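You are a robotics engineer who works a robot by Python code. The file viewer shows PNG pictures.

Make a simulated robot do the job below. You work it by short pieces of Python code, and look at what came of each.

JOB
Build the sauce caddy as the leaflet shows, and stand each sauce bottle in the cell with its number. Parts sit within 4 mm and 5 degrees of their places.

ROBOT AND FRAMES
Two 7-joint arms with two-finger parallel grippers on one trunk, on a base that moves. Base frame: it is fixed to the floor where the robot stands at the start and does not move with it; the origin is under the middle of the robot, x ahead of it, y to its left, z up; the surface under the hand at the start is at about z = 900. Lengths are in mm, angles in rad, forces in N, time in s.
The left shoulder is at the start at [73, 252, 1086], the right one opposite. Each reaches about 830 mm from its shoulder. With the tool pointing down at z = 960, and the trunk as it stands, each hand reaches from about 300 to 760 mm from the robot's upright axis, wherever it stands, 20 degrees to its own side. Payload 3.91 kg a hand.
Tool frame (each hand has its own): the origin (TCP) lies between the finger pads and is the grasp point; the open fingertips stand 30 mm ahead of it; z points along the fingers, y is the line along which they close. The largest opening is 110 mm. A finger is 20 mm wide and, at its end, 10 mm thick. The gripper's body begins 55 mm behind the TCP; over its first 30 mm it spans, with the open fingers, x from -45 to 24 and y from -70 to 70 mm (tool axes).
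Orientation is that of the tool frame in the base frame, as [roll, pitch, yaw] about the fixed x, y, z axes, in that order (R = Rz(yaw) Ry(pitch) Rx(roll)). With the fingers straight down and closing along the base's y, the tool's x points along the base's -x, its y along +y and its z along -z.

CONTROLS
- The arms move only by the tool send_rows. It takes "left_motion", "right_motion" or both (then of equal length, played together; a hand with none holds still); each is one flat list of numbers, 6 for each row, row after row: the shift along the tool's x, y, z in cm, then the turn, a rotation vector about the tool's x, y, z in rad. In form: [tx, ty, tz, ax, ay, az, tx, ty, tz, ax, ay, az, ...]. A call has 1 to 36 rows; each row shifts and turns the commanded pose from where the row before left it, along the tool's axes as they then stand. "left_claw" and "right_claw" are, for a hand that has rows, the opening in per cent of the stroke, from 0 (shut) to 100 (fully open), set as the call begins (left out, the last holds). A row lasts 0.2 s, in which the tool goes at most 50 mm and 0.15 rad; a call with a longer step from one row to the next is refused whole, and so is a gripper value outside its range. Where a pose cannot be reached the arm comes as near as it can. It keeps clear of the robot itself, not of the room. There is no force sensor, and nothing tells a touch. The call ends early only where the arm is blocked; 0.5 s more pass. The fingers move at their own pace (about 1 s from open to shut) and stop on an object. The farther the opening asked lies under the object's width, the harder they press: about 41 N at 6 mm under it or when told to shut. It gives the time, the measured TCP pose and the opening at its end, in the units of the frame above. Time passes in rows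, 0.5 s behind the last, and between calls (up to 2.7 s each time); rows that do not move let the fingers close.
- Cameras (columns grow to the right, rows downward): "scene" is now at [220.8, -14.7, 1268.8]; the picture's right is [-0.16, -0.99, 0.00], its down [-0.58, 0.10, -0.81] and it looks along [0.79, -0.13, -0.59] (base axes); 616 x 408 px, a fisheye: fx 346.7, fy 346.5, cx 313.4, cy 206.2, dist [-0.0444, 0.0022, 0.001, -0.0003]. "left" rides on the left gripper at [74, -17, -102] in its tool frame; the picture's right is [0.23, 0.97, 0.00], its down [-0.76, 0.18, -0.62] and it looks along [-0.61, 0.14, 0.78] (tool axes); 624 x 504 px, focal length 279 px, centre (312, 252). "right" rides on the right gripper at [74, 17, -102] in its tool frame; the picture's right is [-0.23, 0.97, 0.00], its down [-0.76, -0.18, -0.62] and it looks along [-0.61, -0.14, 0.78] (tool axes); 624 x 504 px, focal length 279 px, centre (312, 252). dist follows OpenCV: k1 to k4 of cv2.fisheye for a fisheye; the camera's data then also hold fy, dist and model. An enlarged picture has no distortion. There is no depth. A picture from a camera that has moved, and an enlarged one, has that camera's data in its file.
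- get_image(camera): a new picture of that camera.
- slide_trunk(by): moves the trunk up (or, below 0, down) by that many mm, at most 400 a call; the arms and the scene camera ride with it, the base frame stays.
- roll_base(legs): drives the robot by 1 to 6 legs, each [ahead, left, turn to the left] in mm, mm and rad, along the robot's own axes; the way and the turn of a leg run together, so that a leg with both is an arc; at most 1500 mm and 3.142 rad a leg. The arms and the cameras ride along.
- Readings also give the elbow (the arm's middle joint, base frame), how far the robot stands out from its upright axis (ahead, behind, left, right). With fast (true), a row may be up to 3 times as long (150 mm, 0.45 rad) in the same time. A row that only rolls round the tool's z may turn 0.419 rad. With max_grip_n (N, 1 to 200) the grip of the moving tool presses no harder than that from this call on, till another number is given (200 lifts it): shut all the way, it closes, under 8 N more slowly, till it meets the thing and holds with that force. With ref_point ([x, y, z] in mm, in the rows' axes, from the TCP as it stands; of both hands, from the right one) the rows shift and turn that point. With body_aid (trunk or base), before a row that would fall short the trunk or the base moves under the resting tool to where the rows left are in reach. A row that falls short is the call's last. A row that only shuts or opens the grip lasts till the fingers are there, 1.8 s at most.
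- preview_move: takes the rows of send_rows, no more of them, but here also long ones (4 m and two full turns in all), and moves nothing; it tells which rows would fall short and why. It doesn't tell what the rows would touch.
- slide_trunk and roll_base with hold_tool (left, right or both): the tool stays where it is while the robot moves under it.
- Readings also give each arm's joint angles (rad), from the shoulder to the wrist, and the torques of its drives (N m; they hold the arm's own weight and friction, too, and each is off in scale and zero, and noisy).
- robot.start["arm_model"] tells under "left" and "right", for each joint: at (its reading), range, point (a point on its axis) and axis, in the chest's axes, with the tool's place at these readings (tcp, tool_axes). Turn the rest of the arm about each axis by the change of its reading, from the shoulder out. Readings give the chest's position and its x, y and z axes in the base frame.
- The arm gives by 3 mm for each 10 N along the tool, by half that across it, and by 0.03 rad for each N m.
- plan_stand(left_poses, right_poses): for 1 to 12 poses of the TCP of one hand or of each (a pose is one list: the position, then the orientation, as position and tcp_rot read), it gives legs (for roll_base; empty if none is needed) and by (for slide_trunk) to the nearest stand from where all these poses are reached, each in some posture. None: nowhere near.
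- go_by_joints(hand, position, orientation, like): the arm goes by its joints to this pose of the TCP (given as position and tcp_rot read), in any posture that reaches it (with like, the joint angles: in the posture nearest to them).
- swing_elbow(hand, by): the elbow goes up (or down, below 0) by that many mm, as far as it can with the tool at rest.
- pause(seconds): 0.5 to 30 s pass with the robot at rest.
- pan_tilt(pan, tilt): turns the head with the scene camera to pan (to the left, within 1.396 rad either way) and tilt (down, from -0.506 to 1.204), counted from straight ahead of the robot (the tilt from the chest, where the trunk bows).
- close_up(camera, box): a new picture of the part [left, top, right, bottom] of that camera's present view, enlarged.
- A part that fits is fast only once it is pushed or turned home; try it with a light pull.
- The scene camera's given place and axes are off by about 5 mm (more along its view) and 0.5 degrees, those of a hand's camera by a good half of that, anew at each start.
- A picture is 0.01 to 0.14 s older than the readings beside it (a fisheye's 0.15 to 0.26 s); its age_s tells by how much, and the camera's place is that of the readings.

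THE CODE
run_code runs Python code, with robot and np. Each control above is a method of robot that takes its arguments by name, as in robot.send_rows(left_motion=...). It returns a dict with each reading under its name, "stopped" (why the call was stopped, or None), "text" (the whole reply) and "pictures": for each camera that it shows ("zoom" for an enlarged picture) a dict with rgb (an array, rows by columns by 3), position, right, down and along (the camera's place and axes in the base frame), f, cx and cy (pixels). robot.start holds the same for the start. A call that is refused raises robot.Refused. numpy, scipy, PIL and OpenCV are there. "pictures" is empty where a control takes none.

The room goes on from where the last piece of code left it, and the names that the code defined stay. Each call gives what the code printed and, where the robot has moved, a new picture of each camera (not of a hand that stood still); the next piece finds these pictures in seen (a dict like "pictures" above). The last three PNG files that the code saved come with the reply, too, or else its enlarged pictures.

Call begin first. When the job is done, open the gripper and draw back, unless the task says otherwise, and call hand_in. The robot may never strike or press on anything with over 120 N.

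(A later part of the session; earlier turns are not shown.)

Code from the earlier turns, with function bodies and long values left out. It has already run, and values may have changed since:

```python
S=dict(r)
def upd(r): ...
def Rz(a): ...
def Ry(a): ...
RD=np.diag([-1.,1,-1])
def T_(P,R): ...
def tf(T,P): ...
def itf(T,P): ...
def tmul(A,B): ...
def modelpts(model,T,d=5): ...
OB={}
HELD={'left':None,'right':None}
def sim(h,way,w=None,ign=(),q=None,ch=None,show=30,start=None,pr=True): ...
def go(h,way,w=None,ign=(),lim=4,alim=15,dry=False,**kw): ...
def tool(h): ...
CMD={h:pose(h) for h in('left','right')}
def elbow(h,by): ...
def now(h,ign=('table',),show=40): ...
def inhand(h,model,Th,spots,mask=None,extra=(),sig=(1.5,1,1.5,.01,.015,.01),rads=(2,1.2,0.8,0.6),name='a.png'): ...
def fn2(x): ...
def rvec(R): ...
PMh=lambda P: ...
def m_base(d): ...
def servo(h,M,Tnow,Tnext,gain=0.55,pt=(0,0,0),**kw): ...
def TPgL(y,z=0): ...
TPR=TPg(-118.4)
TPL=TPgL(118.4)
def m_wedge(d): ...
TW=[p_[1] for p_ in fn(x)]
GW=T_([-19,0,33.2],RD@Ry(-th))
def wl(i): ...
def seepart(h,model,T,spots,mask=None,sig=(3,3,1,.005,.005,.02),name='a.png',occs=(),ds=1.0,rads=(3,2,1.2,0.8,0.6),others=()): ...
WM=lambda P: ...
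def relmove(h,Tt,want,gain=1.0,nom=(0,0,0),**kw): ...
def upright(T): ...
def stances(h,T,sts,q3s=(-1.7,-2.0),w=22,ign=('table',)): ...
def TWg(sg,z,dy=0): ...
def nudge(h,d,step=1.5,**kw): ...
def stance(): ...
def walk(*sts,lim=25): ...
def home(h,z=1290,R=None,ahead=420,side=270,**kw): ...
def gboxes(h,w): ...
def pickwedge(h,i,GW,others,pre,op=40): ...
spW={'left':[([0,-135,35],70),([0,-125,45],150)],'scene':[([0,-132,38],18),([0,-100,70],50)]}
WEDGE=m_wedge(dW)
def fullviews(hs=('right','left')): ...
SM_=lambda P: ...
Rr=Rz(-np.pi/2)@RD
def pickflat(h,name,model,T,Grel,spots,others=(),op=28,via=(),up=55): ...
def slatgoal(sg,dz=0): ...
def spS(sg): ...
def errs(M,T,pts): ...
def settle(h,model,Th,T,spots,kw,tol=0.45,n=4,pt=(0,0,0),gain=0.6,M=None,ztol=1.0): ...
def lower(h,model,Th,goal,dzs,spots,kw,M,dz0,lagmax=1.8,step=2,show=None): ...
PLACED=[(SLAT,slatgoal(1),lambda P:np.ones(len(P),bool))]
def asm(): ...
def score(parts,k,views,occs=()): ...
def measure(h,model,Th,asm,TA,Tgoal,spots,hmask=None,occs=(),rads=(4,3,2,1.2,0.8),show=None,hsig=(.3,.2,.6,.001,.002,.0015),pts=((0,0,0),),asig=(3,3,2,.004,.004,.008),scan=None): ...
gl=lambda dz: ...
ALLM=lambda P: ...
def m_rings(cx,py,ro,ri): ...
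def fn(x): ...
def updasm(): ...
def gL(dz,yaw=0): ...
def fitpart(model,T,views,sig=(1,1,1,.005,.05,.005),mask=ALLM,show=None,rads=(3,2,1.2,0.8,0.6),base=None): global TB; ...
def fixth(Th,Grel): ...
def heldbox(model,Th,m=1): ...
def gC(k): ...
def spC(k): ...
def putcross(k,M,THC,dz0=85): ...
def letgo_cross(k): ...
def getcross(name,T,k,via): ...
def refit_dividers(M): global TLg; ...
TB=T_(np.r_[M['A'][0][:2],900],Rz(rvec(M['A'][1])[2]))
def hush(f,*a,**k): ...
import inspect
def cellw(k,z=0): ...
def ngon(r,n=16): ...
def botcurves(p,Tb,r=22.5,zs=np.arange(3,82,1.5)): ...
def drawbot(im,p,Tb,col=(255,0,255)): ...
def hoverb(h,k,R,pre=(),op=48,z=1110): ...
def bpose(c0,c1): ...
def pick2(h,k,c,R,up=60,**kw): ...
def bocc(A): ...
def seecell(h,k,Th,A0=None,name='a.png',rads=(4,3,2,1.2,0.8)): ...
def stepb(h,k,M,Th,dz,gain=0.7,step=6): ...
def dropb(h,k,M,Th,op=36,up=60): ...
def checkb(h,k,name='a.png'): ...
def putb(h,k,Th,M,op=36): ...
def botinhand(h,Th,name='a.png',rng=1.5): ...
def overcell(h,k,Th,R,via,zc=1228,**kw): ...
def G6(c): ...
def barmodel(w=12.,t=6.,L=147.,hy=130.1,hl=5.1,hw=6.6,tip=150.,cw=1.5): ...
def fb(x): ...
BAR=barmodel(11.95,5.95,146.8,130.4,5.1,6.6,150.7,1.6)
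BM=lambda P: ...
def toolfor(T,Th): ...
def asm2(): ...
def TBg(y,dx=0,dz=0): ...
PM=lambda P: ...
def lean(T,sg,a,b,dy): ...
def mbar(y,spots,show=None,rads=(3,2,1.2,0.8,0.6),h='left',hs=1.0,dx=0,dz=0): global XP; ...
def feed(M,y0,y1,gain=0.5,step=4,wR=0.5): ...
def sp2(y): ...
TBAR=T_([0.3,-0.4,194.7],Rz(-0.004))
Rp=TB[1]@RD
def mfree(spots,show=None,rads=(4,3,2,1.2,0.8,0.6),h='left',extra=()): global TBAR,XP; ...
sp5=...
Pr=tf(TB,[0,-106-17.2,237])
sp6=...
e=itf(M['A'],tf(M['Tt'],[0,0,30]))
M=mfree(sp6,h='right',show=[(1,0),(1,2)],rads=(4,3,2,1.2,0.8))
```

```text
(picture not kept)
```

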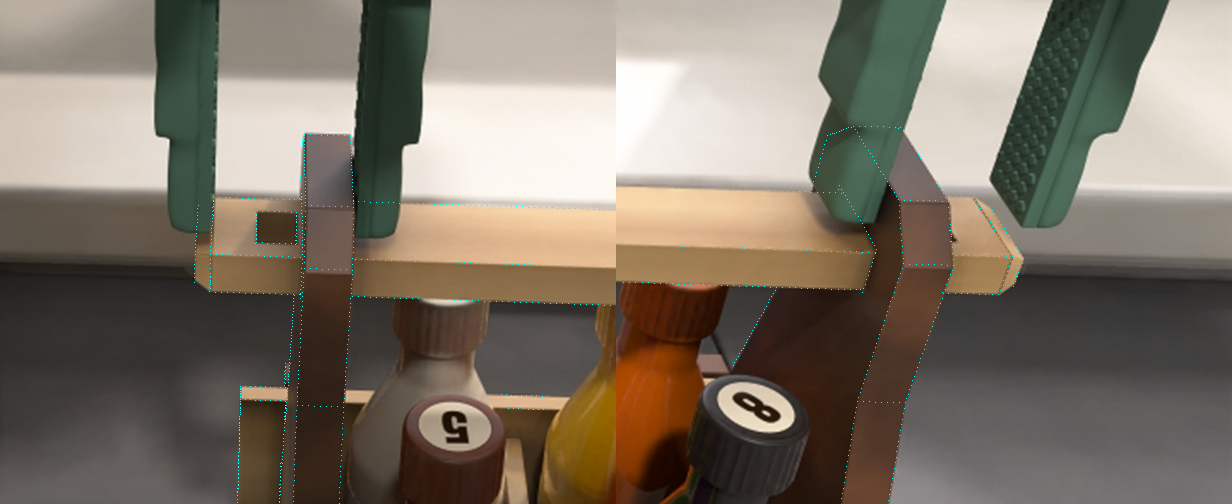

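```python
nudge('left',[0,1.2,0],step=0.6,quiet=True); nudge('right',[0,-0.9,0],step=0.5,quiet=True)
M=mfree(sp6,h='right')
for i in range(2):
    nudge('left',[0,-2.5,0],step=0.8,quiet=True); nudge('right',[0,2.5,0],step=0.8,quiet=True)
M=mfree(sp6,h='right',show=[(1,0),(1,2)])
```

```text
fit inliers ['542/763', '1490/2569', '475/740'] med 0.159 cam shifts [0.  1.2 3.1]
asm d [-0.2 -0.2 -0.4] [-3. -0. -0.] bar [  0.91   0.38 194.08] [ 1.  3. -7.]
  panel L foot y 119.5 slot [  0.8 119.5 195.5]
  panel R foot y -118.9 slot [  -0.5 -118.6  195.4]
fit inliers ['522/718', '1476/2564', '521/721'] med 0.15 cam shifts [0.  1.8 2.3]
asm d [ 0.4 -0.5 -0.9] [-2. -2.  1.] bar [  0.92   0.18 194.14] [ 1.  3. -8.]
  panel L foot y 119.5 slot [  0.9 119.2 195.5]
  panel R foot y -119.0 slot [  -0.6 -118.8  195.4]
at 1203 s; pictures: scene, right, left, m.png, a.png
```

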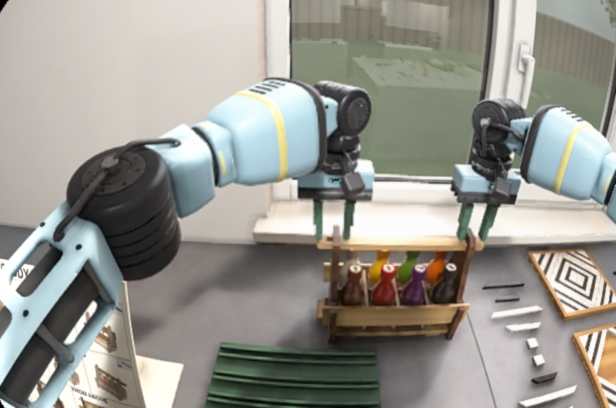

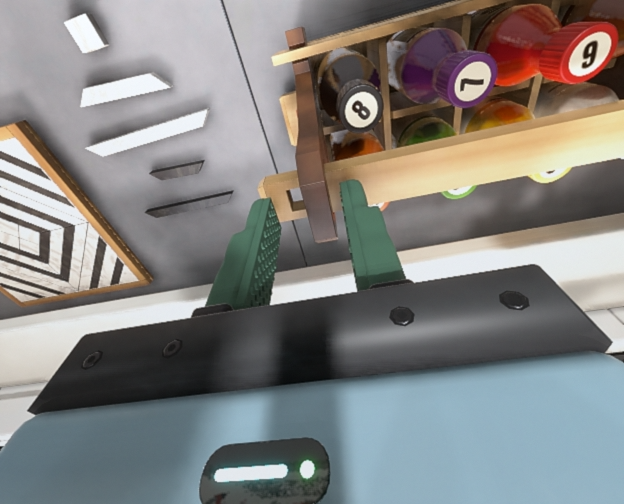

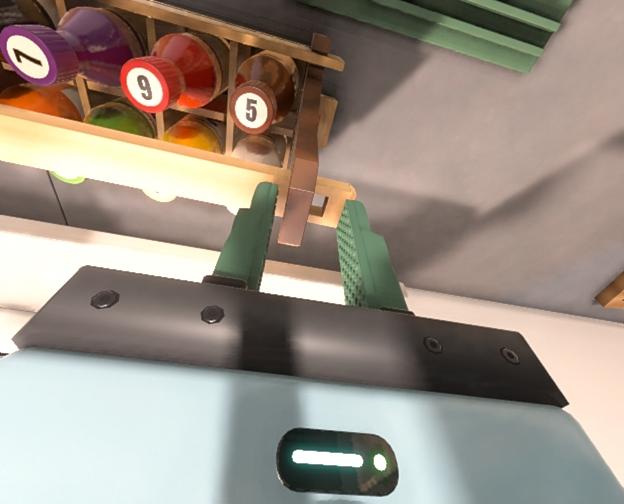

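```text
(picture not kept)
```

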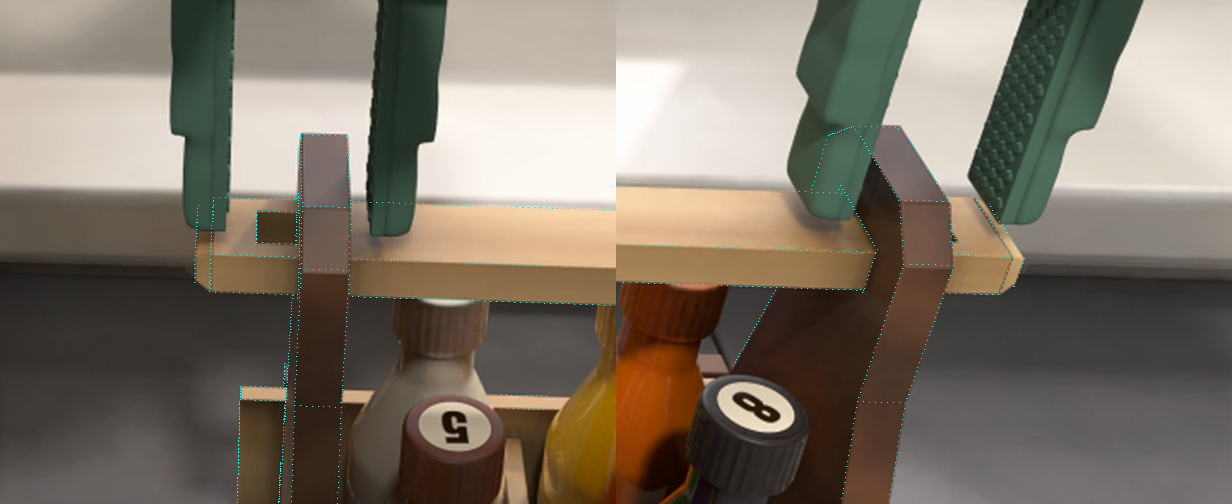

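```python
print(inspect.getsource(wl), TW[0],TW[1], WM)
nudge('left',[0,0,30],step=6,quiet=True); nudge('right',[0,0,30],step=6,quiet=True)
TPL0,TPR0=TPL,TPR; TPL,TPR=M['L'],M['R']; XP=np.zeros(6); updasm(); OB['bar']=modelpts(BAR[:1],tmul(TB,TBAR))
go('left',[([790,120,1220],Rp),([640,330,1290],RD@Ry(-0.1)),([500,430,1320],RD@Ry(-0.2))],quiet=True)
go('right',[([795,-140,1220],Rp),([620,-150,1295],Rz(-0.8)@RD)],quiet=True,claw=36)
walk((222,490,0.6)); upd(robot.pan_tilt(pan=-0.3,tilt=0.5))
GV=(np.array([-6.5,0,34.]),RD)
for i in(0,1):
    G=tmul(upright(TW[i]),GV); sim('right',[([760,600,1260],G[1]),(G[0]+[0,0,150],G[1]),G],w=40,ign=('table','holder','w%d'%i))
```

```text
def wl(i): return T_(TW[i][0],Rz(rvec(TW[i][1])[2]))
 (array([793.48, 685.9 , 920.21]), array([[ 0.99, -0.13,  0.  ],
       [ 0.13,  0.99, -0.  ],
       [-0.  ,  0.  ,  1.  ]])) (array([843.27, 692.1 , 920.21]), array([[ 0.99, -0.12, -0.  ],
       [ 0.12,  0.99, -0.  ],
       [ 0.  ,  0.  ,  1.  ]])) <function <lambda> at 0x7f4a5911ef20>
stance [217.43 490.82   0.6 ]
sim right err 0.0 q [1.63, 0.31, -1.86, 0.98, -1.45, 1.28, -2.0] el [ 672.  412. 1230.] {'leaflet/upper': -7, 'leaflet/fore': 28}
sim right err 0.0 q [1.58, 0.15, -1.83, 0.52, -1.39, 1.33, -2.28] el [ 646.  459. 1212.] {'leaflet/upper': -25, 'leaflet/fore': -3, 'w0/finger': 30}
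at 1220 s; pictures: scene, right, left
```

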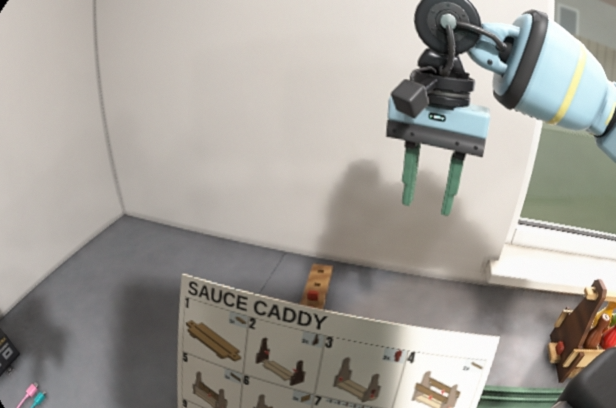

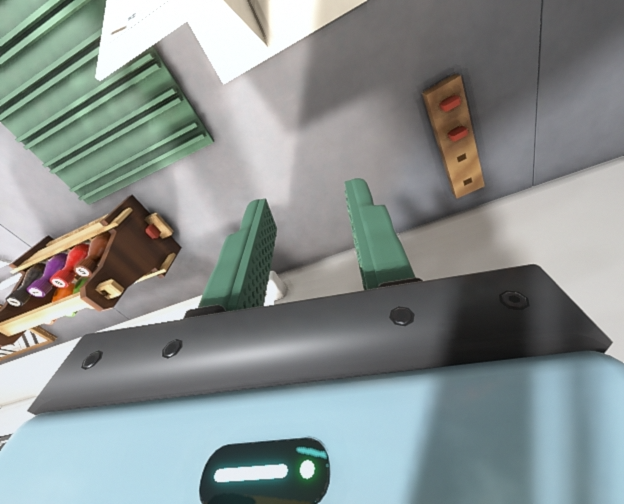

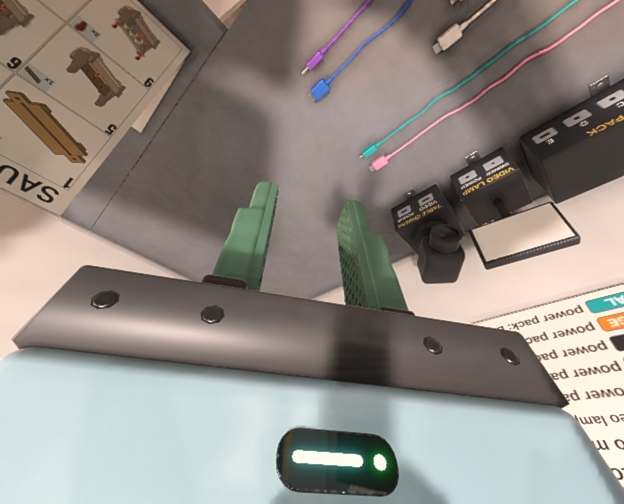

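```python
print(GW[0],rvec(RD.T@GW[1]),np.round(S['right_joint angles'],2))
def GT(a): R=RD@Ry(-a); return (np.array([-6.5+0*a,0,4.+8*a])-30*R[:,2],R)
for i in(0,1):
  for a in(0,0.25):
    print('w',i,'tilt',a,'right'); stances('right',tmul(wl(i),GT(a)),[(228,430,0.6),(228,500,0.6),(228,525,0.8)],q3s=(-2.2,-2.5,-2.8))
    print('left'); stances('left',tmul(wl(i),GT(a)),[(228,520,-0.35),(228,520,-0.7)],q3s=(-2.0,-2.3,-2.6))
```

```text
[-19.    0.   33.2] [ 0.   -0.47  0.  ] [ 2.32  0.87 -1.7   1.75 -1.11  1.83 -1.43]
w 0 tilt 0 right
(228, 430, 0.6) [('leaflet', -6, [1.7, -0.0, -2.2, 0.6, -1.0, 1.2, -2.2]), ('leaflet', 7, [1.7, -0.1, -2.5, 0.6, -0.7, 1.1, -2.2]), ('leaflet', 9, [1.8, -0.1, -2.6, 0.6, -0.6, 1.1, -2.2])]
(228, 500, 0.6) [('leaflet', 26, [1.8, 0.3, -2.2, 1.1, -1.2, 1.1, -2.0]), ('leaflet', 49, [1.9, 0.2, -2.5, 1.1, -0.8, 1.0, -2.1]), ('leaflet', 54, [1.9, 0.1, -2.6, 1.1, -0.8, 0.9, -2.1])]
(228, 525, 0.8) [('leaflet', 31, [1.9, 0.7, -2.2, 1.5, -1.4, 1.1, -1.8]), ('leaflet', 54, [2.0, 0.6, -2.5, 1.5, -1.1, 0.9, -1.8]), ('leaflet', 59, [2.0, 0.5, -2.6, 1.5, -1.1, 0.8, -1.9])]
left
(228, 520, -0.35) [('leaflet', 23, [1.8, 0.9, -2.0, 1.6, 1.6, -1.2, 1.1]), ('leaflet', 42, [1.9, 0.8, -2.3, 1.6, 1.7, -1.0, 1.1]), ('leaflet', 60, [2.1, 0.7, -2.6, 1.6, 1.9, -0.9, 1.1])]
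(228, 520, -0.7) [('leaflet', 28, [1.8, 1.5, -2.0, 1.9, 1.4, -1.2, 1.3]), ('leaflet', 31, [2.0, 1.5, -2.3, 1.9, 1.5, -1.2, 1.3]), ('leaflet', 35, [2.3, 1.5, -2.6, 1.9, 1.5, -1.2, 1.3])]
w 0 tilt 0.25 right
(228, 430, 0.6) [('leaflet', 21, [1.8, 0.1, -2.2, 1.0, -1.4, 1.0, -1.8]), ('leaflet', 31, [1.9, -0.0, -2.5, 1.0, -1.1, 0.9, -1.8]), ('leaflet', 30, [1.9, -0.0, -2.6, 1.0, -1.0, 0.9, -1.8])]
(228, 500, 0.6) [('leaflet', 35, [1.8, 0.3, -2.2, 1.3, -1.6, 1.0, -1.6]), ('leaflet', 51, [2.0, 0.2, -2.5, 1.3, -1.3, 0.8, -1.7]), ('leaflet', 50, [2.0, 0.1, -2.6, 1.3, -1.2, 0.8, -1.7])]
(228, 525, 0.8) [('leaflet', 33, [1.9, 0.7, -2.2, 1.7, -1.8, 1.1, -1.4]), ('leaflet', 59, [2.1, 0.6, -2.5, 1.7, -1.6, 0.9, -1.4]), ('leaflet', 64, [2.1, 0.5, -2.6, 1.7, -1.6, 0.8, -1.4])]
left
(228, 520, -0.35) [('leaflet', 3, [1.7, 1.0, -2.0, 1.8, 1.2, -1.1, 1.4]), ('leaflet', 21, [2.0, 0.9, -2.3, 1.8, 1.3, -1.0, 1.5]), ('leaflet', 35, [2.1, 0.8, -2.6, 1.8, 1.4, -0.8, 1.5])]
(228, 520, -0.7) [('leaflet', 17, [1.7, 1.6, -2.0, 2.1, 1.1, -1.2, 1.5]), ('leaflet', 18, [2.0, 1.6, -2.3, 2.1, 1.1, -1.2, 1.5]), ('leaflet', 19, [2.3, 1.5, -2.6, 2.1, 1.1, -1.2, 1.5])]
w 1 tilt 0 right
(228, 430, 0.6) [None, None, None]
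(228, 500, 0.6) [('leaflet', 5, [1.7, 0.2, -2.2, 0.7, -1.1, 1.2, -2.2]), ('leaflet', 19, [1.8, 0.1, -2.5, 0.7, -0.7, 1.1, -2.3]), ('leaflet', 22, [1.8, 0.1, -2.6, 0.7, -0.7, 1.1, -2.3])]
(228, 525, 0.8) [('leaflet', 26, [1.8, 0.6, -2.2, 1.2, -1.3, 1.1, -2.0]), ('leaflet', 46, [2.0, 0.5, -2.5, 1.2, -1.0, 0.9, -2.0]), ('leaflet', 49, [2.0, 0.5, -2.6, 1.2, -0.9, 0.9, -2.1])]
left
(228, 520, -0.35) [('leaflet', 26, [1.7, 0.8, -2.0, 1.3, 1.7, -1.2, 1.0]), ('leaflet', 48, [1.9, 0.7, -2.3, 1.3, 1.9, -1.0, 0.9]), ('leaflet', 70, [2.0, 0.6, -2.6, 1.3, 2.1, -0.9, 0.9])]
(228, 520, -0.7) [('leaflet', 20, [1.8, 1.4, -2.0, 1.7, 1.5, -1.2, 1.1]), ('leaflet', 27, [2.0, 1.4, -2.3, 1.7, 1.6, -1.2, 1.1]), ('leaflet', 36, [2.2, 1.4, -2.6, 1.7, 1.6, -1.1, 1.1])]
w 1 tilt 0.25 right
(228, 430, 0.6) [('leaflet', -5, [1.7, 0.0, -2.2, 0.6, -1.3, 1.1, -2.0]), ('leaflet', 8, [1.7, -0.1, -2.5, 0.6, -1.0, 1.0, -2.1]), ('leaflet', 10, [1.8, -0.1, -2.6, 0.6, -0.9, 1.0, -2.1])]
(228, 500, 0.6) [('leaflet', 24, [1.8, 0.3, -2.2, 1.1, -1.5, 1.0, -1.8]), ('leaflet', 48, [1.9, 0.2, -2.5, 1.1, -1.2, 0.8, -1.9]), ('leaflet', 53, [1.9, 0.1, -2.6, 1.1, -1.1, 0.8, -1.9])]
(228, 525, 0.8) [('leaflet', 30, [1.9, 0.7, -2.2, 1.5, -1.7, 1.0, -1.6]), ('leaflet', 53, [2.0, 0.6, -2.5, 1.5, -1.5, 0.8, -1.6]), ('leaflet', 58, [2.0, 0.5, -2.6, 1.5, -1.4, 0.8, -1.6])]
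left
(228, 520, -0.35) [('leaflet', 20, [1.7, 0.9, -2.0, 1.6, 1.3, -1.1, 1.3]), ('leaflet', 39, [1.9, 0.8, -2.3, 1.6, 1.4, -0.9, 1.3]), ('leaflet', 57, [2.1, 0.7, -2.6, 1.6, 1.6, -0.8, 1.3])]
(228, 520, -0.7) [('leaflet', 28, [1.7, 1.5, -2.0, 1.9, 1.2, -1.2, 1.4]), ('leaflet', 30, [2.0, 1.5, -2.3, 1.9, 1.2, -1.1, 1.4]), ('leaflet', 34, [2.3, 1.5, -2.6, 1.9, 1.2, -1.1, 1.4])]
at 1220 s; pictures: none, as the robot has not moved
```

```python
walk((226,520,0.78))
G=tmul(wl(0),GV)
go('right',[([770,620,1270],G[1]),(G[0]+[0,0,150],G[1])]); now('right',show=60)
elbow('right',60); now('right',show=60); print(np.round(S['right_joint angles'],2))
sim('right',[G],w=40,ign=('table','holder','w0'),show=50)
```

```text
stance [225.29 520.12   0.78]
right at [ 787.8  685.5 1101.7] err [ 0.8  0.4 -2.5] [ 4.  1. -5.] w 39.3 q [1.93, 0.75, -1.83, 1.48, -1.39, 1.48, -1.78] el [ 736.  383. 1313.]
now {'leaflet/upper': 46}
right [ 788.2  687.1 1101.8] x [-0.993, -0.122, 0.0] z [-0.0, 0.003, -1.0] w 39.3 q [2.18, 0.65, -2.26, 1.48, -1.13, 1.26, -1.85] el [ 717.  398. 1376.]
now {}
[ 2.18  0.65 -2.26  1.48 -1.13  1.26 -1.85]
sim right err 0.0 q [1.92, 0.6, -2.33, 1.43, -1.25, 0.99, -1.82] el [ 727.  428. 1304.] {'leaflet/upper': 41, 'w1/finger': 42}
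at 1227 s; pictures: scene, right, left
```

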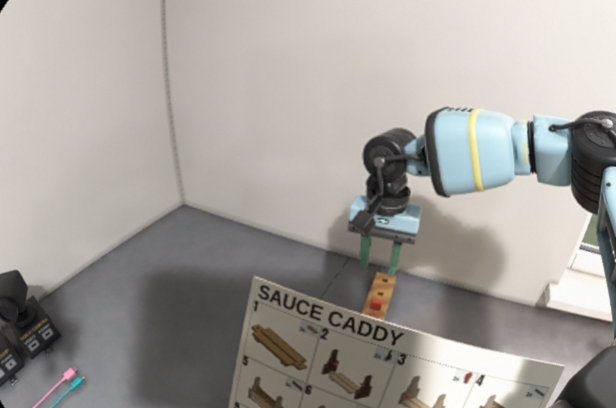

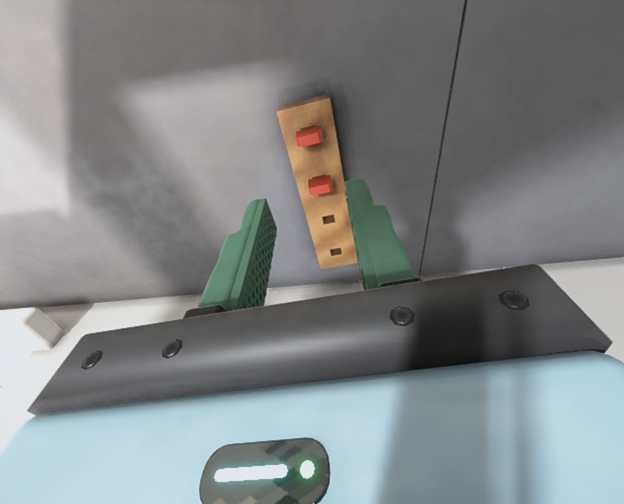

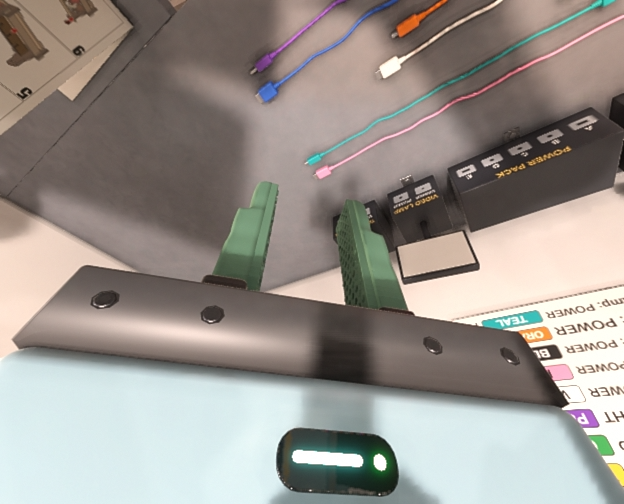

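```python
go('right',(G[0]+[0,0,95],G[1]),quiet=True); now('right',show=60); print(np.round(S['right_joint angles'],2))
if S['right_joint angles'][2]>-2.2: elbow('right',30)
go('right',(G[0]+[0,0,45],G[1]),quiet=True); now('right',show=60); print(np.round(S['right_joint angles'],2))
if S['right_joint angles'][2]>-2.2: elbow('right',30)
Tw=pickwedge('right',0,GV,[1],[],op=36)
print(Tw[0],(rvec(RD@Tw[1])*1000).round(1))
```

```text
now {'leaflet/upper': 57}
[ 2.03  0.68 -2.16  1.49 -1.27  1.24 -1.81]
right [ 788.9  685.6 1049.1] x [-0.991, -0.133, -0.003] z [0.003, -0.002, -1.0] w 39.3 q [2.13, 0.62, -2.34, 1.49, -1.14, 1.13, -1.85] el [ 718.  411. 1357.]
now {'w0/finger': 28, 'leaflet/upper': 43, 'holder/finger': 49, 'w1/finger': 50}
[ 1.95  0.67 -2.18  1.48 -1.31  1.15 -1.79]
right [ 785.9  683.7 1000.3] x [-0.992, -0.125, 0.001] z [-0.001, 0.001, -1.0] w 39.3 q [2.04, 0.61, -2.35, 1.48, -1.19, 1.05, -1.83] el [ 725.  418. 1331.]
right at [786.7 684.  998.9] err [-0.3 -1.1 -0.3] [ 1.  3. -3.] w 39.3 q [2.02, 0.62, -2.31, 1.48, -1.22, 1.07, -1.82] el [ 729.  415. 1329.]
now {'w0/finger': 28}
fit inliers ['217/249'] med 0.057 cam shifts [0.]
d [-0.06 -0.81  0.62] [-0.4 -0.6 -1.2] sd [0.23 0.07 0.37]
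sim right err 0.0 q [1.93, 0.6, -2.33, 1.43, -1.25, 0.99, -1.82] el [ 728.  428. 1304.] {'table/finger': 23, 'leaflet/upper': 41}
corr [0.28 0.26 0.93]
right at [787.3 685.2 963.4] err [0.3 0.3 0.8] [-6. -2.  7.] w 39.3 q [1.88, 0.65, -2.2, 1.44, -1.34, 1.09, -1.8] el [ 732.  416. 1289.]
now {'leaflet/upper': 34}
fit inliers ['159/178'] med 0.069 cam shifts [0.]
d [0.22 0.99 0.16] [ -0.   -2.  -17.1] sd [0.29 0.07 0.43]
corr [-0.16  0.23 -0.45]
right at [788.2 685.  955.7] err [1.3 0.  0.8] [-4.  3.  3.] w 39.3 q [1.86, 0.65, -2.2, 1.43, -1.34, 1.08, -1.79] el [ 732.  416. 1289.]
fit inliers ['142/161'] med 0.068 cam shifts [0.]
d [ 0.34 -0.47 -0.09] [-0.6 -1.1  3.1] sd [0.3  0.08 0.46]
grasp err [0.76 0.03 0.81]
right width 23.0
right at [786.9 684.3 991.2] err [-0.1 -0.6  1.4] [-4.  4.  4.] w 23.0 q [1.92, 0.67, -2.17, 1.47, -1.32, 1.14, -1.78] el [ 731.  405. 1304.]
fit inliers ['56/61'] med 0.081 cam shifts [0.]
inhand d [-0.24  0.32 -0.03] [ 0.4  8.3 -0.4] sd [0.25 0.12 0.41] [6.5 7.4 9.1]
[-6.26 -0.3  34.73] 0.16192036025790213
[-6.17  0.31 34.74] [ 0.8  2.7 -3. ]
at 1239 s; pictures: scene, right, m.png, a.png
```

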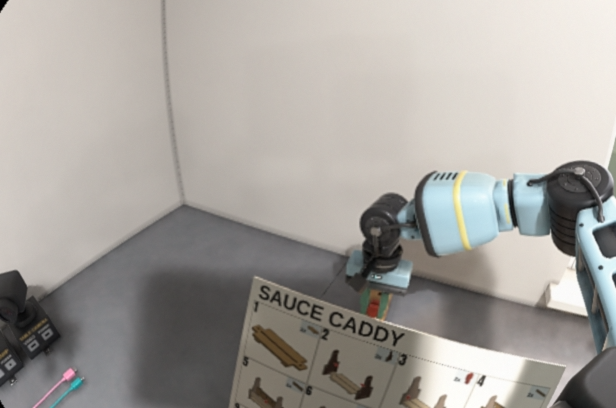

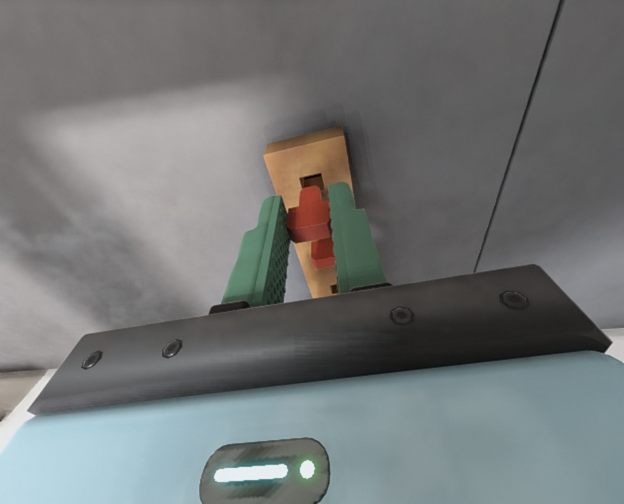

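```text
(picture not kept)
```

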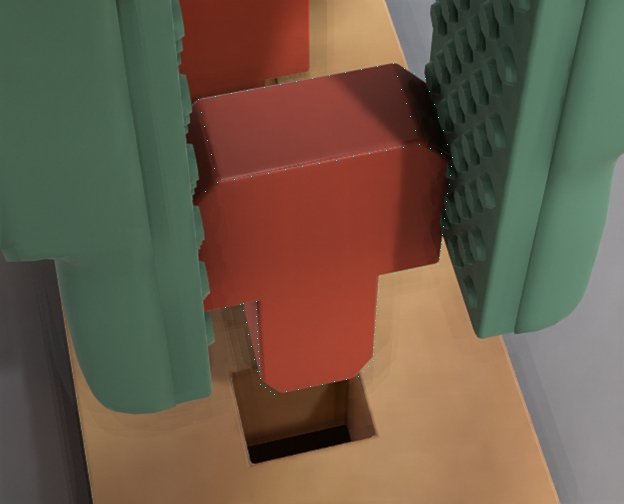

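```python
TwR=Tw; HELD['right']=([-12,-13,12],[0,13,57])
go('right',[([787,684,1120],None),([760,600,1270],None),([700,400,1295],Rz(-0.5)@RD)],quiet=True)
walk((226,518,-0.35)); upd(robot.pan_tilt(pan=0.6,tilt=0.5))
G=tmul(wl(1),GV)
go('left',[([760,700,1280],G[1]),(G[0]+[0,0,150],G[1])],claw=36); now('left',show=60)
elbow('left',60); now('left',show=60)
sim('left',[G],w=40,ign=('table','holder','w1'),show=50)
```

```text
Traceback (most recent call last):
  File "code207", line 2, in <module>
    go('right',[([787,684,1120],None),([760,600,1270],None),([700,400,1295],Rz(-0.5)@RD)],quiet=True)
    ~~^^^^^^^^^^^^^^^^^^^^^^^^^^^^^^^^^^^^^^^^^^^^^^^^^^^^^^^^^^^^^^^^^^^^^^^^^^^^^^^^^^^^^^^^^^^^^^^
  File "code33", line 11, in go
    return mv(h,way=way,**kw)
  File "code24", line 13, in mv
    if not t.startswith('every'): raise RuntimeError(t)
                                  ^^^^^^^^^^^^^^^^^^^^^
RuntimeError: right hand would fall short: row 10 (row 10: joint 1, 6 at its end (1 is at the shoulder); short by 19.0 mm and 0.052 rad; another posture of the arm reaches the last pose; with body_aid the robot looks for a place from which the rows are in reach)
at 1239 s; pictures: scene
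```

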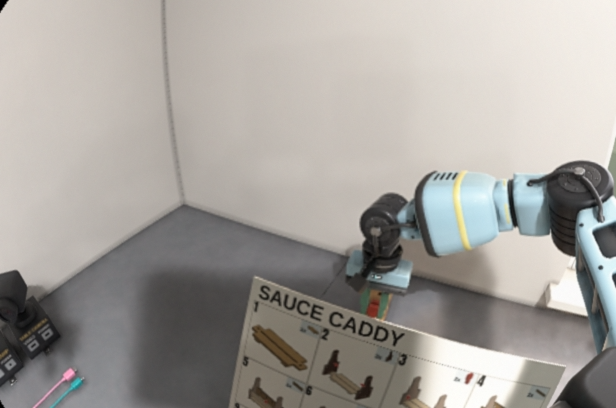

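```python
go('right',[([787,684,1120],None),([770,620,1260],None),([740,560,1290],Rz(0.3)@RD@Ry(-0.2))],quiet=True)
walk((226,518,-0.35)); upd(robot.pan_tilt(pan=0.6,tilt=0.5)); print(tool('right')[0],tool('left')[0])
G=tmul(wl(1),GV)
go('left',[([760,700,1270],G[1]),(G[0]+[0,0,150],G[1])],claw=36); now('left',show=60)
elbow('left',60); now('left',show=60)
sim('left',[G],w=40,ign=('table','holder','w1'),show=50)
```

```text
stance [226.83 522.92  -0.35]
[ 475.96   71.57 1290.87] [ 591.6   717.13 1318.96]
left at [ 836.6  691.4 1103.8] err [-0.2  0.1 -0.4] [ 1.  0. -1.] w 39.3 q [1.86, 0.89, -1.72, 1.41, 1.67, -1.57, 0.98] el [ 610.  901. 1292.]
now {}
left [ 836.2  691.2 1103.6] x [-0.993, -0.119, 0.0] z [-0.0, 0.002, -1.0] w 39.3 q [2.13, 0.83, -2.17, 1.41, 1.91, -1.37, 0.94] el [ 609.  890. 1346.]
now {}
sim left err 0.0 q [1.86, 0.78, -2.22, 1.35, 1.82, -1.08, 0.95] el [ 629.  874. 1282.] {'leaflet/upper': 41, 'leaflet/fore': 45}
at 1253 s; pictures: scene, right, left
```

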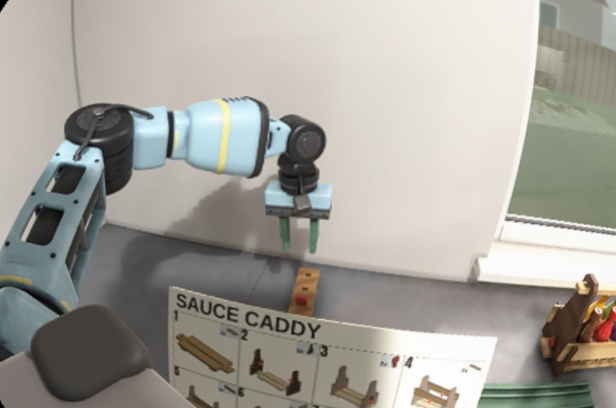

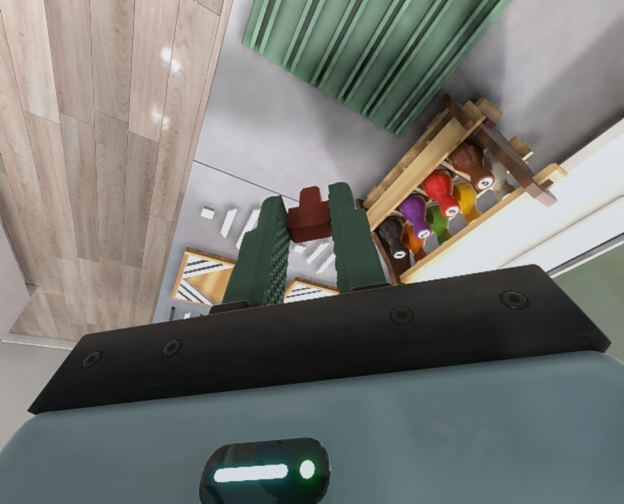

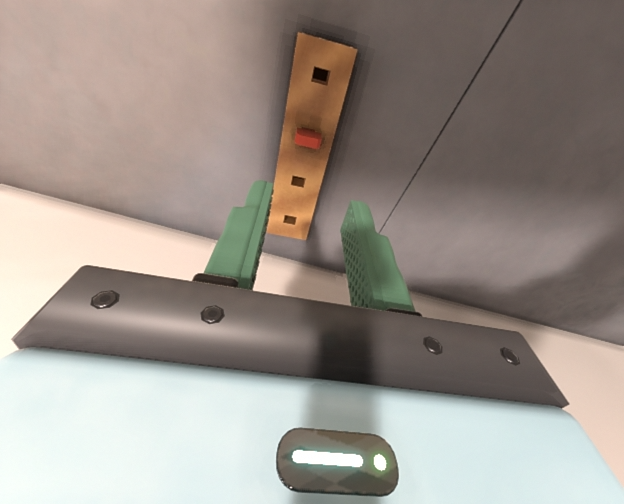

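```python
go('left',(G[0]+[0,0,95],G[1]),quiet=True); now('left',show=60)
if S['left_joint angles'][2]>-2.2: elbow('left',30)
go('left',(G[0]+[0,0,45],G[1]),quiet=True); now('left',show=60)
if S['left_joint angles'][2]>-2.2: elbow('left',30)
TwL=pickwedge('left',1,GV,[],[],op=36)
print(TwL[0],(rvec(RD@TwL[1])*1000).round(1))
```

```text
now {}
left [ 837.8  691.4 1048.1] x [-0.992, -0.123, 0.001] z [-0.001, 0.002, -1.0] w 39.3 q [2.14, 0.76, -2.38, 1.42, 1.99, -1.17, 0.91] el [ 616.  876. 1349.]
now {'w1/finger': 26, 'holder/finger': 47}
left at [836.5 690.  999.4] err [-0.3 -1.3  0.2] [ 2. -1.  0.] w 39.3 q [1.97, 0.8, -2.23, 1.4, 1.85, -1.16, 0.95] el [ 623.  880. 1309.]
now {'w1/finger': 27}
fit inliers ['111/125'] med 0.055 cam shifts [0.]
d [-0.15 -0.83  1.  ] [-1.   0.4  1.5] sd [0.29 0.11 0.59]
sim left err 0.0 q [1.88, 0.77, -2.24, 1.35, 1.84, -1.08, 0.94] el [ 629.  872. 1283.] {'table/finger': 23, 'leaflet/upper': 42, 'leaflet/fore': 46}
corr [0.14 0.47 0.83]
left at [835.7 690.2 964. ] err [-1.1 -0.8  1.2] [-6. -1. -0.] w 39.3 q [1.84, 0.81, -2.15, 1.37, 1.78, -1.12, 0.96] el [ 628.  882. 1279.]
now {}
fit inliers ['109/125'] med 0.063 cam shifts [0.]
d [0.14 0.75 0.43] [-0.6  0.7  6.5] sd [0.32 0.12 0.51]
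corr [ 1.14  0.95 -0.36]
left at [837.2 690.6 955.7] err [-0.3 -1.   0.7] [-3. -1. -4.] w 39.3 q [1.83, 0.8, -2.15, 1.35, 1.78, -1.12, 0.96] el [ 628.  880. 1272.]
fit inliers ['116/124'] med 0.082 cam shifts [0.]
d [ 0.62 -0.49  0.06] [-0.7  0.3  2.5] sd [0.32 0.12 0.49]
grasp err [-0.31  0.    0.03]
left width 22.9
left at [836.1 691.6 990.3] err [-1.4 -0.   0.2] [-5. -1. -4.] w 22.9 q [1.91, 0.82, -2.16, 1.4, 1.8, -1.18, 0.96] el [ 624.  885. 1296.]
fit inliers ['49/54'] med 0.065 cam shifts [0.]
inhand d [-0.02  0.04  0.02] [ 1.5  1.9 -0.1] sd [0.27 0.11 0.42] [5.7 7.9 9. ]
[-6.9  -0.09 34.04] 0.1989812740181221
[-6.79  0.09 34.06] [-1.8  3.   9. ]
at 1264 s; pictures: scene, left, m.png, a.png
```

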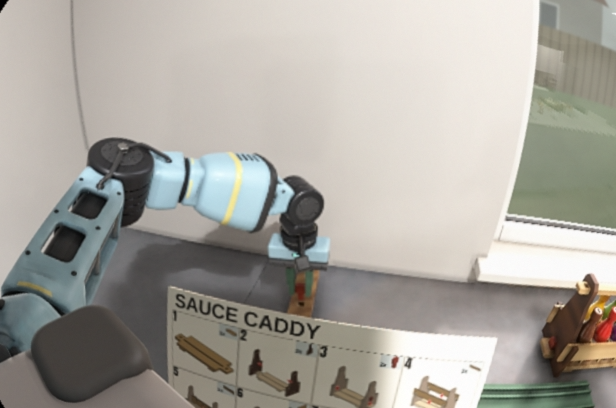

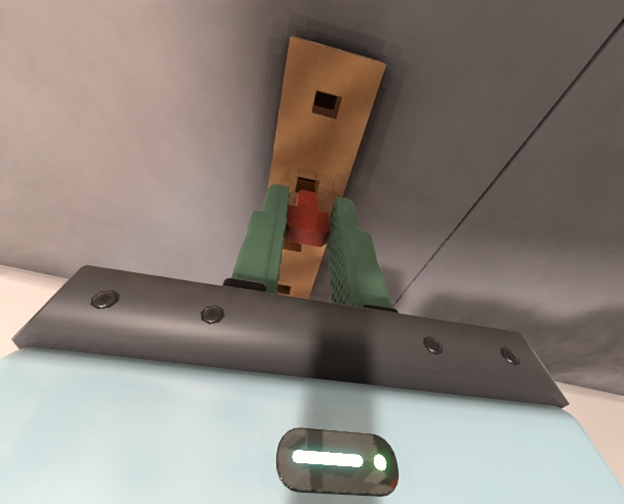

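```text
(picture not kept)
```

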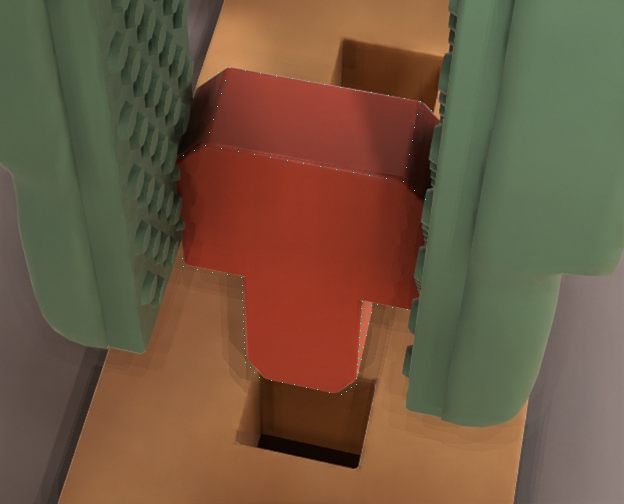

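```python
HELD['left']=([-12,-13,12],[0,13,57])
go('left',[([836,691,1120],None),([740,700,1260],None),([680,700,1290],RD@Ry(-0.15))],quiet=True)
def TWt(sg,dz=0,dy=0): 
    c=tf(TBAR,[0,sg*130.4,5.95]); return T_(c+[0,sg*dy,dz],Rz(-sg*np.pi/2+rvec(TBAR[1])[2]))
print(TWt(1)[0],TWt(-1)[0])
for dz in(0,60):
    print('right hand, left end'); stances('right',toolfor(TWt(1,dz),TwR),[(228,110,0),(228,130,0.15),(228,200,0.2)],q3s=(-1.8,))
    print('left hand, right end'); stances('left',toolfor(TWt(-1,dz),TwL),[(228,70,-0.35),(228,70,-0.5),(228,70,-0.7),(200,20,-0.4)],q3s=(-1.6,-2.0))
print(robot.start['arm_model']['left'][6] if isinstance(robot.start['arm_model']['left'],list) else [ (k,str(v)[:600]) for k,v in robot.start['arm_model']['left'].items() if 'range' in k or 'joint' in k])
```

```text
[  1.96 130.57 200.16] [  -0.1  -130.22  200.01]
right hand, left end
(228, 110, 0) [('panelL', 143, [1.9, -0.1, -1.8, 0.6, -1.3, 1.6, -0.8])]
(228, 130, 0.15) [('panelL', 144, [2.0, 0.2, -1.8, 1.1, -1.3, 1.5, -0.6])]
(228, 200, 0.2) [('panelL', 144, [2.0, 0.5, -1.8, 1.3, -1.3, 1.5, -0.6])]
left hand, right end
(228, 70, -0.35) [None, None]
(228, 70, -0.5) [('panelR', 139, [1.8, 0.0, -1.6, 0.6, 1.7, -1.7, 2.7]), ('panelR', 143, [2.0, -0.0, -2.0, 0.6, 2.1, -1.5, 2.6])]
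(228, 70, -0.7) [('panelL', 128, [1.8, 0.4, -1.6, 1.1, 1.7, -1.7, 2.9]), ('panelR', 143, [2.0, 0.4, -2.0, 1.1, 2.0, -1.5, 2.9])]
(200, 20, -0.4) [('panelR', 139, [1.8, -0.1, -1.6, 0.4, 1.7, -1.7, 2.4]), ('panelR', 141, [1.9, -0.1, -2.0, 0.4, 2.1, -1.6, 2.4])]
right hand, left end
(228, 110, 0) [('window', 191, [2.0, -0.2, -1.8, 0.5, -1.2, 1.7, -0.9])]
(228, 130, 0.15) [('window', 191, [2.0, 0.2, -1.8, 1.0, -1.2, 1.6, -0.7])]
(228, 200, 0.2) [('window', 191, [2.1, 0.5, -1.8, 1.2, -1.2, 1.6, -0.6])]
left hand, right end
(228, 70, -0.35) [None, None]
(228, 70, -0.5) [('leaflet', 180, [1.9, -0.1, -1.6, 0.4, 1.7, -1.7, 2.6]), ('leaflet', 184, [2.0, -0.1, -2.0, 0.4, 2.1, -1.7, 2.5])]
(228, 70, -0.7) [('leaflet', 153, [1.9, 0.4, -1.6, 1.0, 1.7, -1.7, 2.9]), ('leaflet', 163, [2.1, 0.4, -2.0, 1.0, 2.0, -1.6, 2.8])]
(200, 20, -0.4) [None, None]
[('range', '[[-1.15192, 2.96706], [-0.40143, 2.56563], [-2.56563, 2.56563], [0.03491, 2.51327], [-2.86234, 2.86234], [-2.00713, 2.00713], [-3.00197, 3.00197]]')]
at 1268 s; pictures: scene, left
```

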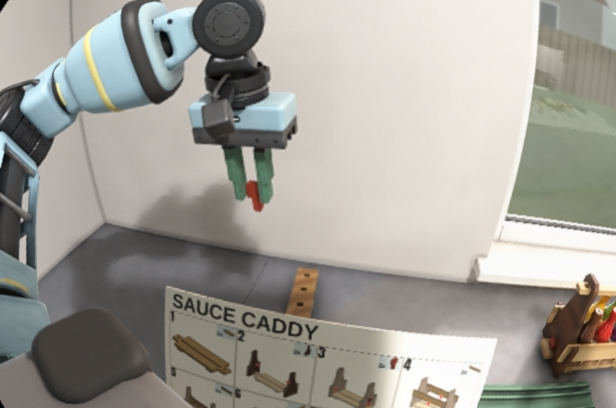

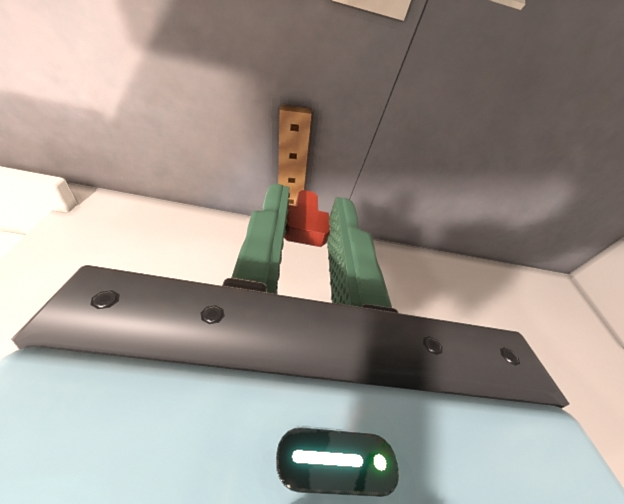

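```python
walk((226,140,0.15)); upd(robot.pan_tilt(pan=-0.18,tilt=0.55)); print(tool('right')[0],tool('left')[0])
def asm3(): return asm()[:3]+PLACED[:2]+[(BAR,TBAR,BM)]+TOPW
TOPW=[]
G0=toolfor(TWt(1,55,4),TwR); G1=toolfor(TWt(1,33,1.5),TwR)
go('right',[([700,100,1250],Rr),(G0[0]+[0,10,30],G0[1]),G0],quiet=True)
go('right',G1,step=8,lim=1.5)
TwR=inhand('right',WEDGE,TwR,[([0,0,0],55)],sig=(.3,.3,.3,.005,.01,.005),rads=(1.5,1,0.6,0.4),name=None)
spW={'right':[([0,128,205],45),([0,120,170],110)],'scene':[([0,130,208],20),([0,60,170],70)]}
kwW=dict(occs=bocc(TB),hsig=(.3,.15,.3,.003,.005,.003),pts=((0,0,-20.6),(0,0,0)),rads=(3,2,1.2,0.8))
M=measure('right',WEDGE,TwR,asm3(),TB,TWt(1,33),spW,show=[(0,0),(1,0)],**kwW)
```

```text
stance [219.5  139.65   0.16]
[ 657.15 -133.89 1290.99] [ 531.44  512.45 1290.2 ]
near {'panelL/held': 14}
Traceback (most recent call last):
  File "code211", line 6, in <module>
    go('right',G1,step=8,lim=1.5)
    ~~^^^^^^^^^^^^^^^^^^^^^^^^^^^
  File "code33", line 7, in go
    if bad: raise RuntimeError('clearance %s'%bad)
            ^^^^^^^^^^^^^^^^^^^^^^^^^^^^^^^^^^^^^^
RuntimeError: clearance {('panelL', 'held'): 1}
at 1279 s; pictures: scene, right, left
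```

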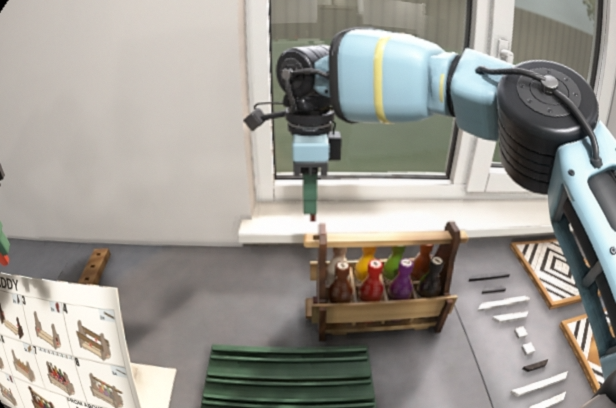

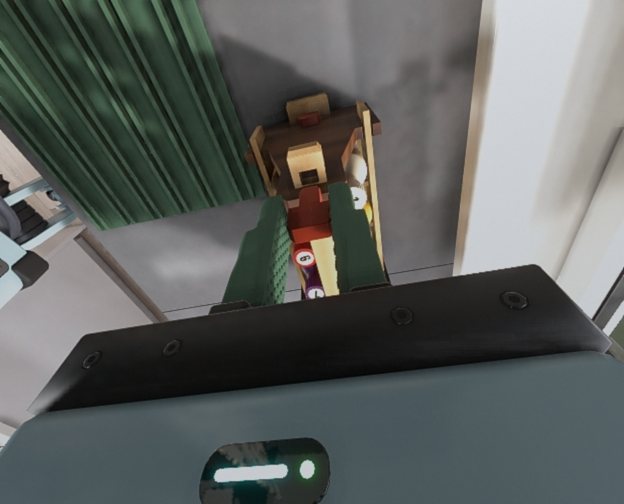

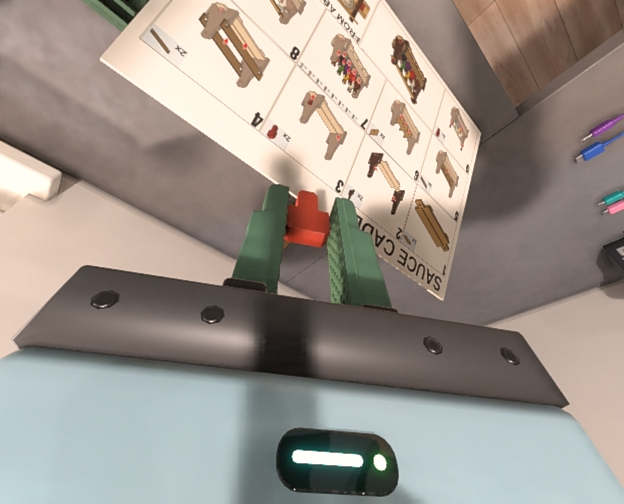

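```python
TwR=inhand('right',WEDGE,TwR,[([0,0,0],55)],sig=(.3,.3,.3,.005,.01,.005),rads=(1.5,1,0.6,0.4),name=None)
spW={'right':[([0,128,212],45),([0,120,170],110)],'scene':[([0,130,220],25),([0,60,170],70)]}
kwW=dict(occs=bocc(TB),hsig=(.3,.15,.3,.003,.005,.003),pts=((0,0,-20.6),(0,0,0)),rads=(3,2,1.2,0.8))
M=measure('right',WEDGE,TwR,asm3(),TB,TWt(1,55,4),spW,**kwW)
servo('right',M,TWt(1,55,4),TWt(1,32,2.5),gain=0.7,step=6,quiet=True)
spW={'right':[([0,128,205],45),([0,120,170],110)],'scene':[([0,130,208],20),([0,60,170],70)]}
M=measure('right',WEDGE,TwR,asm3(),TB,TWt(1,32,2.5),spW,show=[(0,0),(1,0)],**kwW)
```

```text
fit inliers ['58/61'] med 0.085 cam shifts [0.]
inhand d [-0.06 -0.02 -0.01] [ 0.8  2.3 -0.3] sd [0.18 0.1  0.26] [4.1 6.6 4.9]
fit inliers ['642/1051', '791/1277'] med 0.158 cam shifts [0.  2.8]
asm d [-0.7  0.4  0.2] [4. 2. 3.] hand d [ 0.1  0.  -0.1] [0. 3. 0.] ERR [[1.92, 0.5, -0.08], [1.89, 0.43, -0.08]] rot [ 3.6 -1.6 -1.2]
fit inliers ['551/927', '827/1306'] med 0.164 cam shifts [0.  1.1]
asm d [-0.6  0.5  1.6] [ 2. -2.  3.] hand d [ 0.1 -0.  -0.1] [0. 2. 0.] ERR [[1.23, 0.39, -1.46], [1.26, 0.3, -1.46]] rot [ 4.6  1.7 -0.5]
at 1281 s; pictures: scene, right, m.png, a.png
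```

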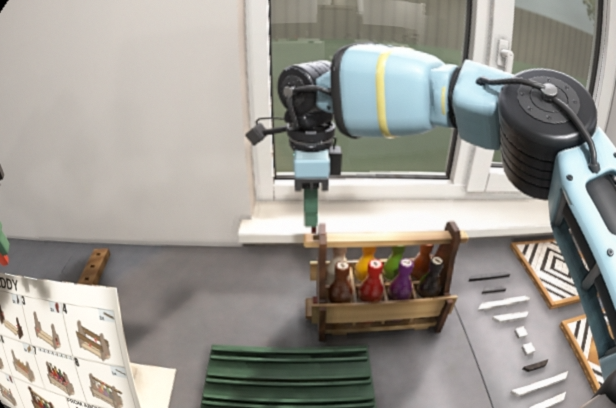

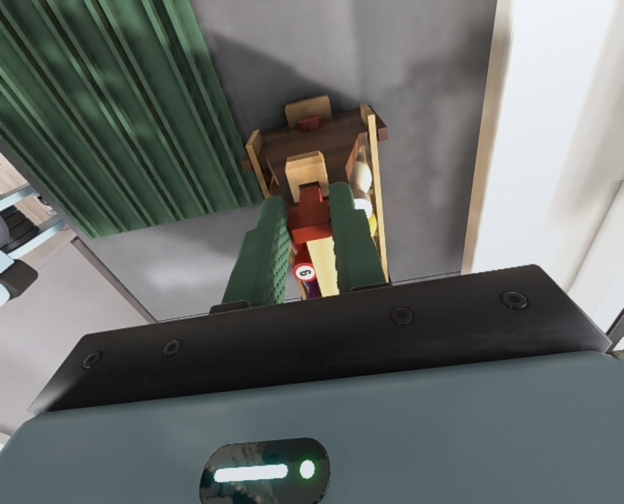

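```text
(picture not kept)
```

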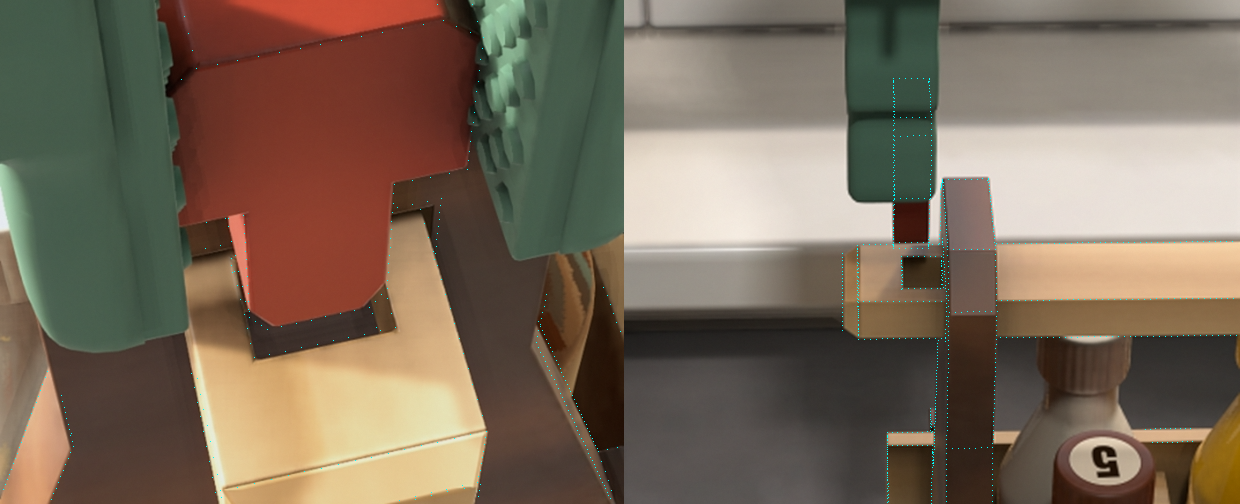

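```python
servo('right',M,TWt(1,32,2.5),TWt(1,24.5,0.3),gain=0.6,step=2,quiet=True)
def wsettle(h,sg,Tw,dz,sp,n=4,tol=(0.6,0.35),show=None,dy=0):
    for i in range(n+1):
        T=TWt(sg,dz,dy); M=measure(h,WEDGE,Tw,asm3(),TB,T,sp,show=show,**kwW)
        e=tf(M['rel'],[0,0,-20.6])-tf(T,[0,0,-20.6])
        if (abs(e[0])<tol[0] and abs(e[1])<tol[1]) or i==n: return M,e
        servo(h,M,T,T,gain=0.6,pt=(0,0,-20.6),quiet=True)
M,e=wsettle('right',1,TwR,24.5,spW,show=[(0,0),(1,0)])
```

```text
fit inliers ['586/926', '788/1253'] med 0.149 cam shifts [0.  1.3]
asm d [-0.6 -0.1 -0.1] [3. 1. 3.] hand d [-0.   0.  -0.1] [ 0.  1. -0.] ERR [[-1.26, -0.31, -0.01], [-1.29, -0.16, -0.01]] rot [-7.1 -1.4 -0.9]
fit inliers ['587/927', '801/1255'] med 0.149 cam shifts [0.  1.3]
asm d [-0.7  0.   0.1] [4. 0. 3.] hand d [ 0. -0. -0.] [ 0.  2. -0.] ERR [[-0.14, -0.37, -0.17], [-0.16, -0.24, -0.17]] rot [-6.2 -1.  -1.3]
fit inliers ['542/903', '798/1261'] med 0.16 cam shifts [0.  0.2]
asm d [-0.6  0.1  0.7] [ 1. -1.  2.] hand d [-0.3 -0.1 -0. ] [ 1. -3. -0.] ERR [[0.38, 0.03, 0.28], [0.37, 0.01, 0.28]] rot [ 1.1 -0.4 -0.6]
at 1283 s; pictures: scene, right, a.png
```

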